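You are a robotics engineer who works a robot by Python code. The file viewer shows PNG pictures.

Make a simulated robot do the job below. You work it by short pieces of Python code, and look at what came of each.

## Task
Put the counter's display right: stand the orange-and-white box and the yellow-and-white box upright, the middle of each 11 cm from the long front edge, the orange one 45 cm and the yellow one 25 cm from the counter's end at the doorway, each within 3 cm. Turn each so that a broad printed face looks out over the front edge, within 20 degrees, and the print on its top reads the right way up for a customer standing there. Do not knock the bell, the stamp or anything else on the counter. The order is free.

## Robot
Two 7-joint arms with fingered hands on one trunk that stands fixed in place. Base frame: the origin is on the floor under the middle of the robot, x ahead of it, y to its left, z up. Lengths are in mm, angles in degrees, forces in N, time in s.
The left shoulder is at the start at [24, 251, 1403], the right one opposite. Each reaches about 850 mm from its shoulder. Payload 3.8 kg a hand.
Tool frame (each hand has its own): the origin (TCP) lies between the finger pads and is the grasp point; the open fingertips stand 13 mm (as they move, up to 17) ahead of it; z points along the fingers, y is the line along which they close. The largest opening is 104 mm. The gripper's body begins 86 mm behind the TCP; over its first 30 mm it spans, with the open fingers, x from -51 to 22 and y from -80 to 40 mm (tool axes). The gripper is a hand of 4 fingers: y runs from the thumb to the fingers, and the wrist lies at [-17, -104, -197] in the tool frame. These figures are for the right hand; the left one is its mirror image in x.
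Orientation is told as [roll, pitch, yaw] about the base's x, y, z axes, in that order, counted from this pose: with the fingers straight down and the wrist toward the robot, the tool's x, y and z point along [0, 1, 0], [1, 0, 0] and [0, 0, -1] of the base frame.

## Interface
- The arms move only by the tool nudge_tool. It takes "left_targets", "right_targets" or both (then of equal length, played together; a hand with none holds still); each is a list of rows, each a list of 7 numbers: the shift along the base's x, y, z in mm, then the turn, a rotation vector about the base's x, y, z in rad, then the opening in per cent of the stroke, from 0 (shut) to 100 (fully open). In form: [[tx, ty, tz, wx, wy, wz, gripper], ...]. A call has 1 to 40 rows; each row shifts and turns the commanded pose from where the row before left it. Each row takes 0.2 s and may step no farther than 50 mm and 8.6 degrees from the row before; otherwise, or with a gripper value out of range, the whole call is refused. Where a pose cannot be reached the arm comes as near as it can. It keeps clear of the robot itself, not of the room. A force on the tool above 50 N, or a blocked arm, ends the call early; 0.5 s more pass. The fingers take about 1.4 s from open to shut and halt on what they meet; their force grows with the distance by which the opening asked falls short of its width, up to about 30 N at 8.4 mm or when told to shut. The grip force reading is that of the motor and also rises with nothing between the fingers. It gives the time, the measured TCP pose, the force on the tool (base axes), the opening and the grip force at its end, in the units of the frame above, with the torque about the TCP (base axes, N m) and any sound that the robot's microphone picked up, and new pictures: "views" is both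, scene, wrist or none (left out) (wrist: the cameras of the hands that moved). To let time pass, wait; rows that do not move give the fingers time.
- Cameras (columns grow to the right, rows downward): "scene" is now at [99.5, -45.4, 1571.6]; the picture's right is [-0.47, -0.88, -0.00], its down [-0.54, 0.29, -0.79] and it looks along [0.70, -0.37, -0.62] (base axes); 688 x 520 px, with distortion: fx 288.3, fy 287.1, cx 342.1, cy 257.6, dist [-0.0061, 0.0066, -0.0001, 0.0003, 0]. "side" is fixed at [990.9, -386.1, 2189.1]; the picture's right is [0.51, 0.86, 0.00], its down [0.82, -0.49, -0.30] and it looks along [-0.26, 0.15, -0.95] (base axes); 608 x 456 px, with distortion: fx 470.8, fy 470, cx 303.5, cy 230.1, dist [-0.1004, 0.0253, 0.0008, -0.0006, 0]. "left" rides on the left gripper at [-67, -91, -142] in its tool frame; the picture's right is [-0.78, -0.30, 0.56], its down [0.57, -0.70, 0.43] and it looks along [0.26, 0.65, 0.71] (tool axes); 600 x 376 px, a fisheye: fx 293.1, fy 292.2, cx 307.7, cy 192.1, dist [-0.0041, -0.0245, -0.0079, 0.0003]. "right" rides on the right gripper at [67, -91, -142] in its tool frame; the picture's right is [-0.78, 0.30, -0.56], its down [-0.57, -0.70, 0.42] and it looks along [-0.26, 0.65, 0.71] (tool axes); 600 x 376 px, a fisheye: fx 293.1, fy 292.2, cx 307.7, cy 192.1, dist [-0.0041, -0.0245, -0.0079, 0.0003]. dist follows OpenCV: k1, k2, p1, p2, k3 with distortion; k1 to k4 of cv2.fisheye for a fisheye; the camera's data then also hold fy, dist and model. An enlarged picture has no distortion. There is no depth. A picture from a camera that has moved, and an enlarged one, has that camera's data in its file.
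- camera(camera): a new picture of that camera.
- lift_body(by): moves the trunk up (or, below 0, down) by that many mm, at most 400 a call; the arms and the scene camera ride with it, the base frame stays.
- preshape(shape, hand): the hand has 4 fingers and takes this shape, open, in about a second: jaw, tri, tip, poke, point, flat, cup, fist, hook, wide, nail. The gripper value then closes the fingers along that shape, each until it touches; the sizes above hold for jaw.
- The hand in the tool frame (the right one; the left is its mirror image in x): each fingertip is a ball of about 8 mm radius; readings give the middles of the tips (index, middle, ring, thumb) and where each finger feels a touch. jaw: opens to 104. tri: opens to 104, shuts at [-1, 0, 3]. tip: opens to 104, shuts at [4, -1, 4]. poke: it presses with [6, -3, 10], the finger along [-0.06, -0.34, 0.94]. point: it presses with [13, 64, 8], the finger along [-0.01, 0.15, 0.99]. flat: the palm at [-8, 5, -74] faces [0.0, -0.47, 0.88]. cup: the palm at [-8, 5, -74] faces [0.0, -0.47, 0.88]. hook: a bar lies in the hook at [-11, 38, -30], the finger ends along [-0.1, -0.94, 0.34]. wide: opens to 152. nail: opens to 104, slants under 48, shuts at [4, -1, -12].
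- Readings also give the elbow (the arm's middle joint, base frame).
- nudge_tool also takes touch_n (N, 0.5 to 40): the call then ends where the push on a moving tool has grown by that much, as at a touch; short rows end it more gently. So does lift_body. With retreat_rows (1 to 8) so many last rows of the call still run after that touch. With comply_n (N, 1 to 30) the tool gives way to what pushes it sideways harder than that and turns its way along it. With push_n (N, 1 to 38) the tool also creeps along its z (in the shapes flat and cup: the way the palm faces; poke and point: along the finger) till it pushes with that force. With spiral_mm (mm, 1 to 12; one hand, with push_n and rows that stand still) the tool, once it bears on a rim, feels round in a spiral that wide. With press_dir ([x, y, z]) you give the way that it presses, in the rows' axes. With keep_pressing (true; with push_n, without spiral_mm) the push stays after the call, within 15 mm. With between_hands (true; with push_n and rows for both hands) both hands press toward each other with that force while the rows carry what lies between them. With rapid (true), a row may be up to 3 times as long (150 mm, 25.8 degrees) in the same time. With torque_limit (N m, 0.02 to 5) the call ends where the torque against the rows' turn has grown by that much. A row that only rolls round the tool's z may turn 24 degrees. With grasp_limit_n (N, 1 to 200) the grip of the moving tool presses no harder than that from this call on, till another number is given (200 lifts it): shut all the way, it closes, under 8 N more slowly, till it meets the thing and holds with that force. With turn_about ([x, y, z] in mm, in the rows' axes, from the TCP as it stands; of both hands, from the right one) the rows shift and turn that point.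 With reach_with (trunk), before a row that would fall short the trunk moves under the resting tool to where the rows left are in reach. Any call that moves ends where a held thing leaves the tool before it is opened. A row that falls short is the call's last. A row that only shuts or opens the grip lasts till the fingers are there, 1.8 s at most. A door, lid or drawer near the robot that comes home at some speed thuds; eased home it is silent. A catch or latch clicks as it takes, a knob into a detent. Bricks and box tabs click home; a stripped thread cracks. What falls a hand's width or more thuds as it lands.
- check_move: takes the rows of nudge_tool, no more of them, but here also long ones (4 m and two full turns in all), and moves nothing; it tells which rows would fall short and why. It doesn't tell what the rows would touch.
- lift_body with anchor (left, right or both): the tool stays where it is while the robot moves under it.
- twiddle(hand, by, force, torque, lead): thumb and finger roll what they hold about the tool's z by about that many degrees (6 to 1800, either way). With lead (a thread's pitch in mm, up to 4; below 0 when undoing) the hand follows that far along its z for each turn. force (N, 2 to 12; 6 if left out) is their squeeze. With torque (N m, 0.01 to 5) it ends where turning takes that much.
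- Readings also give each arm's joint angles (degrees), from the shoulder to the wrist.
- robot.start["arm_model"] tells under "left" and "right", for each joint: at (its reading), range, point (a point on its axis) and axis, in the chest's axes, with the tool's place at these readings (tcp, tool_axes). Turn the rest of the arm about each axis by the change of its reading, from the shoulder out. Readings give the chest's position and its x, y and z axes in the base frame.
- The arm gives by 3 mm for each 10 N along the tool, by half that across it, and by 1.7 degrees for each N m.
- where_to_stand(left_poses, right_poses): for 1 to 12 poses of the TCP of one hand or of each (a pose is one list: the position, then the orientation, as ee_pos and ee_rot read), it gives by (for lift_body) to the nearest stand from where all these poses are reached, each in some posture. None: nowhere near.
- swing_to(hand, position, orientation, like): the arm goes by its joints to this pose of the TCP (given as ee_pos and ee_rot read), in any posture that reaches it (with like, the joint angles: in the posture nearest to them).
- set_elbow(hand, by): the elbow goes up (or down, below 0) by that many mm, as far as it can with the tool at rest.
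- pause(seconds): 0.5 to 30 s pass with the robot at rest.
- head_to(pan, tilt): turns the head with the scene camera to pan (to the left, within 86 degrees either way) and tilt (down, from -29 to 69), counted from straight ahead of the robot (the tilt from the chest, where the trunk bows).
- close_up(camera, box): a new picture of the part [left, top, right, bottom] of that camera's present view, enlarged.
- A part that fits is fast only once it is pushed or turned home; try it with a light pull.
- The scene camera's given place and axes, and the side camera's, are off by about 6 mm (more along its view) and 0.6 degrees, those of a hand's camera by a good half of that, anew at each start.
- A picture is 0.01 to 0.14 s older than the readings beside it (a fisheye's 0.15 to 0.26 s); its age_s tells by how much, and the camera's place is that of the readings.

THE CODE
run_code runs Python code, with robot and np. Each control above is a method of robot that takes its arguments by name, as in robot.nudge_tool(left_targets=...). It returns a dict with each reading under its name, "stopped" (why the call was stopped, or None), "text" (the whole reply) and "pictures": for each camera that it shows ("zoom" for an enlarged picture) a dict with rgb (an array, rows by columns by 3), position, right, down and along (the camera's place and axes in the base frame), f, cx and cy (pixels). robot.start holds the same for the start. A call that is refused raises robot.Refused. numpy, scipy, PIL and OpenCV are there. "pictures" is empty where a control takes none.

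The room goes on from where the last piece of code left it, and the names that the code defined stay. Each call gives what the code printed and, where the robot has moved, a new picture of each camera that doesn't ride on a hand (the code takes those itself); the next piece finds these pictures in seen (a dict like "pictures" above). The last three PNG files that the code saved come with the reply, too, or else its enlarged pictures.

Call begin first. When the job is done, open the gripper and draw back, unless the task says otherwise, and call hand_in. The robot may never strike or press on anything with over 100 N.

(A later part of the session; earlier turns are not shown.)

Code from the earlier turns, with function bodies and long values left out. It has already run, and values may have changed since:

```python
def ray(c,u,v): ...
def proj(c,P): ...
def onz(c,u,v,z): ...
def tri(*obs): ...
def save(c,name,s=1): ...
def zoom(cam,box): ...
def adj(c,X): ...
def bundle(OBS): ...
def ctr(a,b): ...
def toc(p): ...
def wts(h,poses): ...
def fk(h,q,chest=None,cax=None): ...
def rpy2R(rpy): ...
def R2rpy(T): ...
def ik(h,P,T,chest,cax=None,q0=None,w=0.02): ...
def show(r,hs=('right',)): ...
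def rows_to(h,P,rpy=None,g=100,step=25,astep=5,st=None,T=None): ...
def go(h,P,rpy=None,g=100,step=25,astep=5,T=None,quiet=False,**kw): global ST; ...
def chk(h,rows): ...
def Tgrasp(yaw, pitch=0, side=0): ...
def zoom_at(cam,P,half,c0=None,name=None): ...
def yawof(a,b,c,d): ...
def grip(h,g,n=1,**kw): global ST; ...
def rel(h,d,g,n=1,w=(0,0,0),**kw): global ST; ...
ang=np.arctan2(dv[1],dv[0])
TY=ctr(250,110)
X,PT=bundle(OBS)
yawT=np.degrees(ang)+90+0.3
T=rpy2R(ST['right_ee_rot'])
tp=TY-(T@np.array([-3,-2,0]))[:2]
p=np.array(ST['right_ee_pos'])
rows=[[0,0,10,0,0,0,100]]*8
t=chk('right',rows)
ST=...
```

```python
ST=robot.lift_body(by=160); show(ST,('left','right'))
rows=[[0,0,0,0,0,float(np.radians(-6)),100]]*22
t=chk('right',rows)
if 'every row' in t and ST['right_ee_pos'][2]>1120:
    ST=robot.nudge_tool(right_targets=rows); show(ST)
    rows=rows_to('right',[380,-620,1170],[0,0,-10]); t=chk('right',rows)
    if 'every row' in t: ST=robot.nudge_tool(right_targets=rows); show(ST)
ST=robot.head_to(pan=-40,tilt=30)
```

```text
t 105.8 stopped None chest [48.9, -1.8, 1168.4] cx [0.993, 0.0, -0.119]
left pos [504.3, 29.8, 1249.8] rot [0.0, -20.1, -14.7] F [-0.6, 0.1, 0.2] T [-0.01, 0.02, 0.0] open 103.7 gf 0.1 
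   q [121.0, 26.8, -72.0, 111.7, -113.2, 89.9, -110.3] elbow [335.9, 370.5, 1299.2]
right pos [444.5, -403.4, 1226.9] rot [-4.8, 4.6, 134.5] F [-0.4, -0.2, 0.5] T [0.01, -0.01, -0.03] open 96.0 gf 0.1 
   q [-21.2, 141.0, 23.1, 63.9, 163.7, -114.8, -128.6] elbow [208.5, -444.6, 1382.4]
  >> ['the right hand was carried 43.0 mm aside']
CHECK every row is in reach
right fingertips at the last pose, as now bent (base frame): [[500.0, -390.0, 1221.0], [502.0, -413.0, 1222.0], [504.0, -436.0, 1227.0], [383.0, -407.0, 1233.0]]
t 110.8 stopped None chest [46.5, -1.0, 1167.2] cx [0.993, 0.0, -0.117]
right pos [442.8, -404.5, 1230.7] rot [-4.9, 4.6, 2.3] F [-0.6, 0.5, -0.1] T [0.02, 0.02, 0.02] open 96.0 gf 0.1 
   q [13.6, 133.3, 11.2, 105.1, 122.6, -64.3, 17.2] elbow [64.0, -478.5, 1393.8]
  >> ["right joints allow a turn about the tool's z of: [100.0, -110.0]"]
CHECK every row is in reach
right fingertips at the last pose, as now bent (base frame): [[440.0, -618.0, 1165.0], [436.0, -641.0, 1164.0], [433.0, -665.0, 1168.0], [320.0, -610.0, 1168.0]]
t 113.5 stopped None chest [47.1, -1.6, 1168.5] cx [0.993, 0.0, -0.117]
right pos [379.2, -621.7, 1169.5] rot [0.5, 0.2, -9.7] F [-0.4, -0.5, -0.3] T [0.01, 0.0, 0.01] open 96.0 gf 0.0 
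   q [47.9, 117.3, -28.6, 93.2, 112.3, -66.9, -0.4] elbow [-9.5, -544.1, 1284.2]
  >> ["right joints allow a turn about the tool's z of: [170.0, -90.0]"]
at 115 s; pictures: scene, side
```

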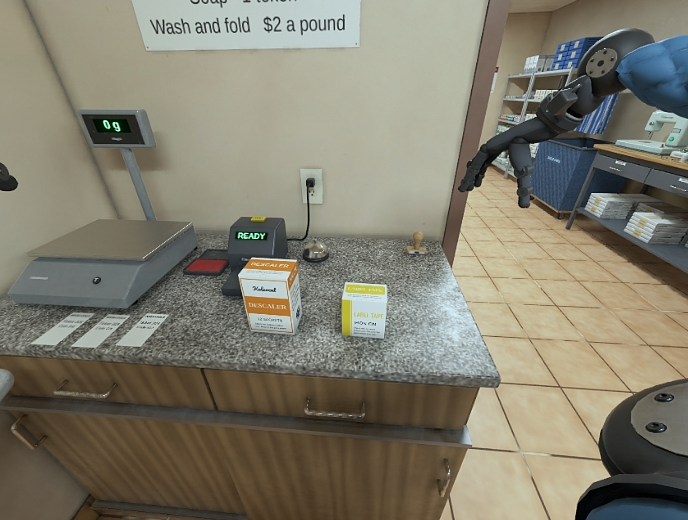

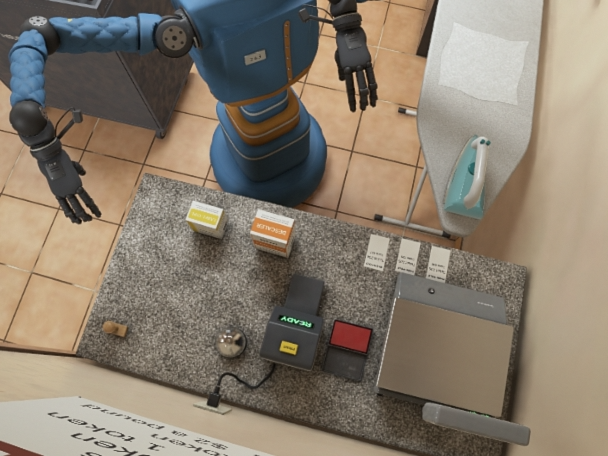

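```python
V1=zoom('scene',[225,225,405,360]);V1['name']='scene'
V2=zoom('side',[135,160,315,295]);V2['name']='side'
V3=zoom('side',[80,240,300,405]);V3['name']='side'
```

```text
at 117 s; pictures: 191_zoom.png, 192_zoom.png, 193_zoom.png
```

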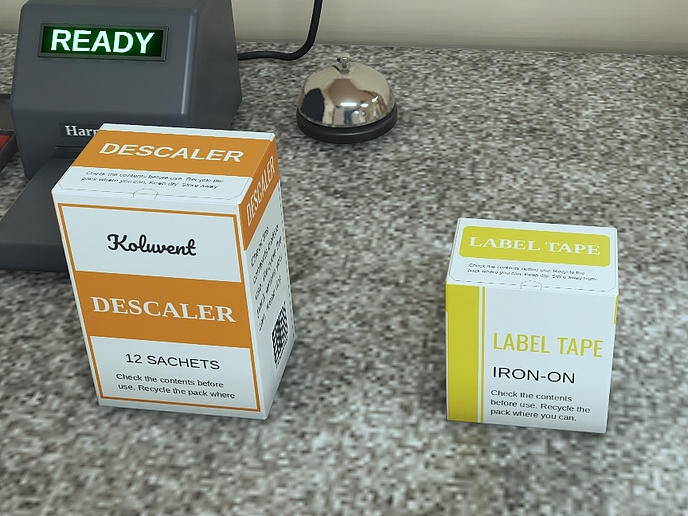

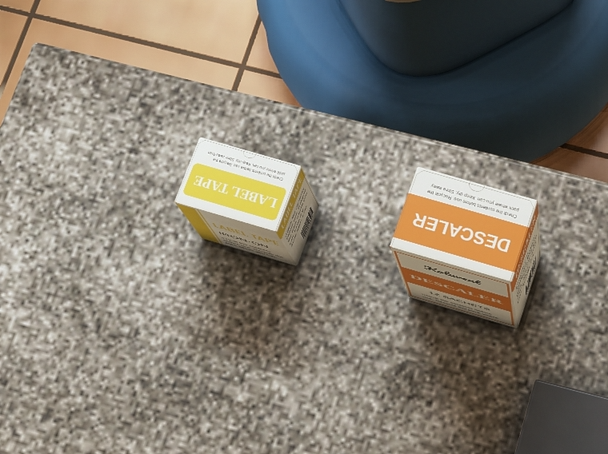

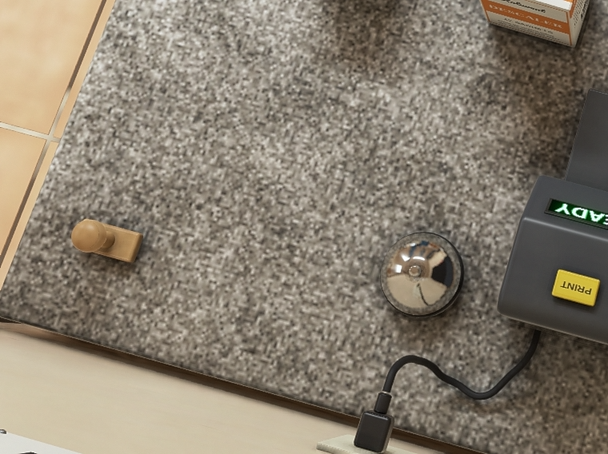

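```python
v1,v2=adj(V1,X),adj(V2,X)
cs={'orange':[((52,192),(538,201)),((241,204),(417,167)),((275,133),(389,247)),((102,124),(511,283))],
    'yellow':[((447,281),(302,167)),((620,292),(200,137)),((617,228),(175,203)),((457,218),(276,233))]}
zt=884.5
c=onz(v2,36,43,zt); e1=onz(v2,608,182,zt); e2=onz(adj(V3,X),0,300,zt)
ua=(e1-c)[:2]; ua/=np.linalg.norm(ua); ub=np.array([ua[1],-ua[0]])
print('corner',c,'edge angle',np.degrees(np.arctan2(ua[1],ua[0])),'end edge off',(e2-c)[:2]@ua)
for k,v in cs.items():
    R_=[tri((v1,*a),(v2,*b)) for a,b in v]; P=np.array([r_[0] for r_ in R_]); m=P.mean(0); d=P[0]-P[1]+P[3]-P[2]
    print(k,'top z',P[:,2],'miss',[r_[1][0] for r_ in R_],'fit frame',toc(m),'edge frame',round((m-c)[:2]@ua,1),round((m-c)[:2]@ub,1),'turn',round(np.degrees(np.arctan2(d[1],d[0])-ang),1))
```

```text
corner [ 237.  -501.6  884.5] edge angle 44.84810223547225 end edge off -1.0690350857592947
orange top z [1033.7 1033.6 1034.6 1034.3] miss [0.3, 0.3, 0.0, 0.7] fit frame [449.4 111.8] edge frame 446.8 113.1 turn -2.0
yellow top z [984.3 985.4 983.6 983.7] miss [1.2, 1.4, 1.0, 0.3] fit frame [253.2 111.5] edge frame 250.7 112.3 turn -2.3
at 117 s; pictures: none, as the robot has not moved
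```

Request:
hand_in()

```text
Handed in.
```

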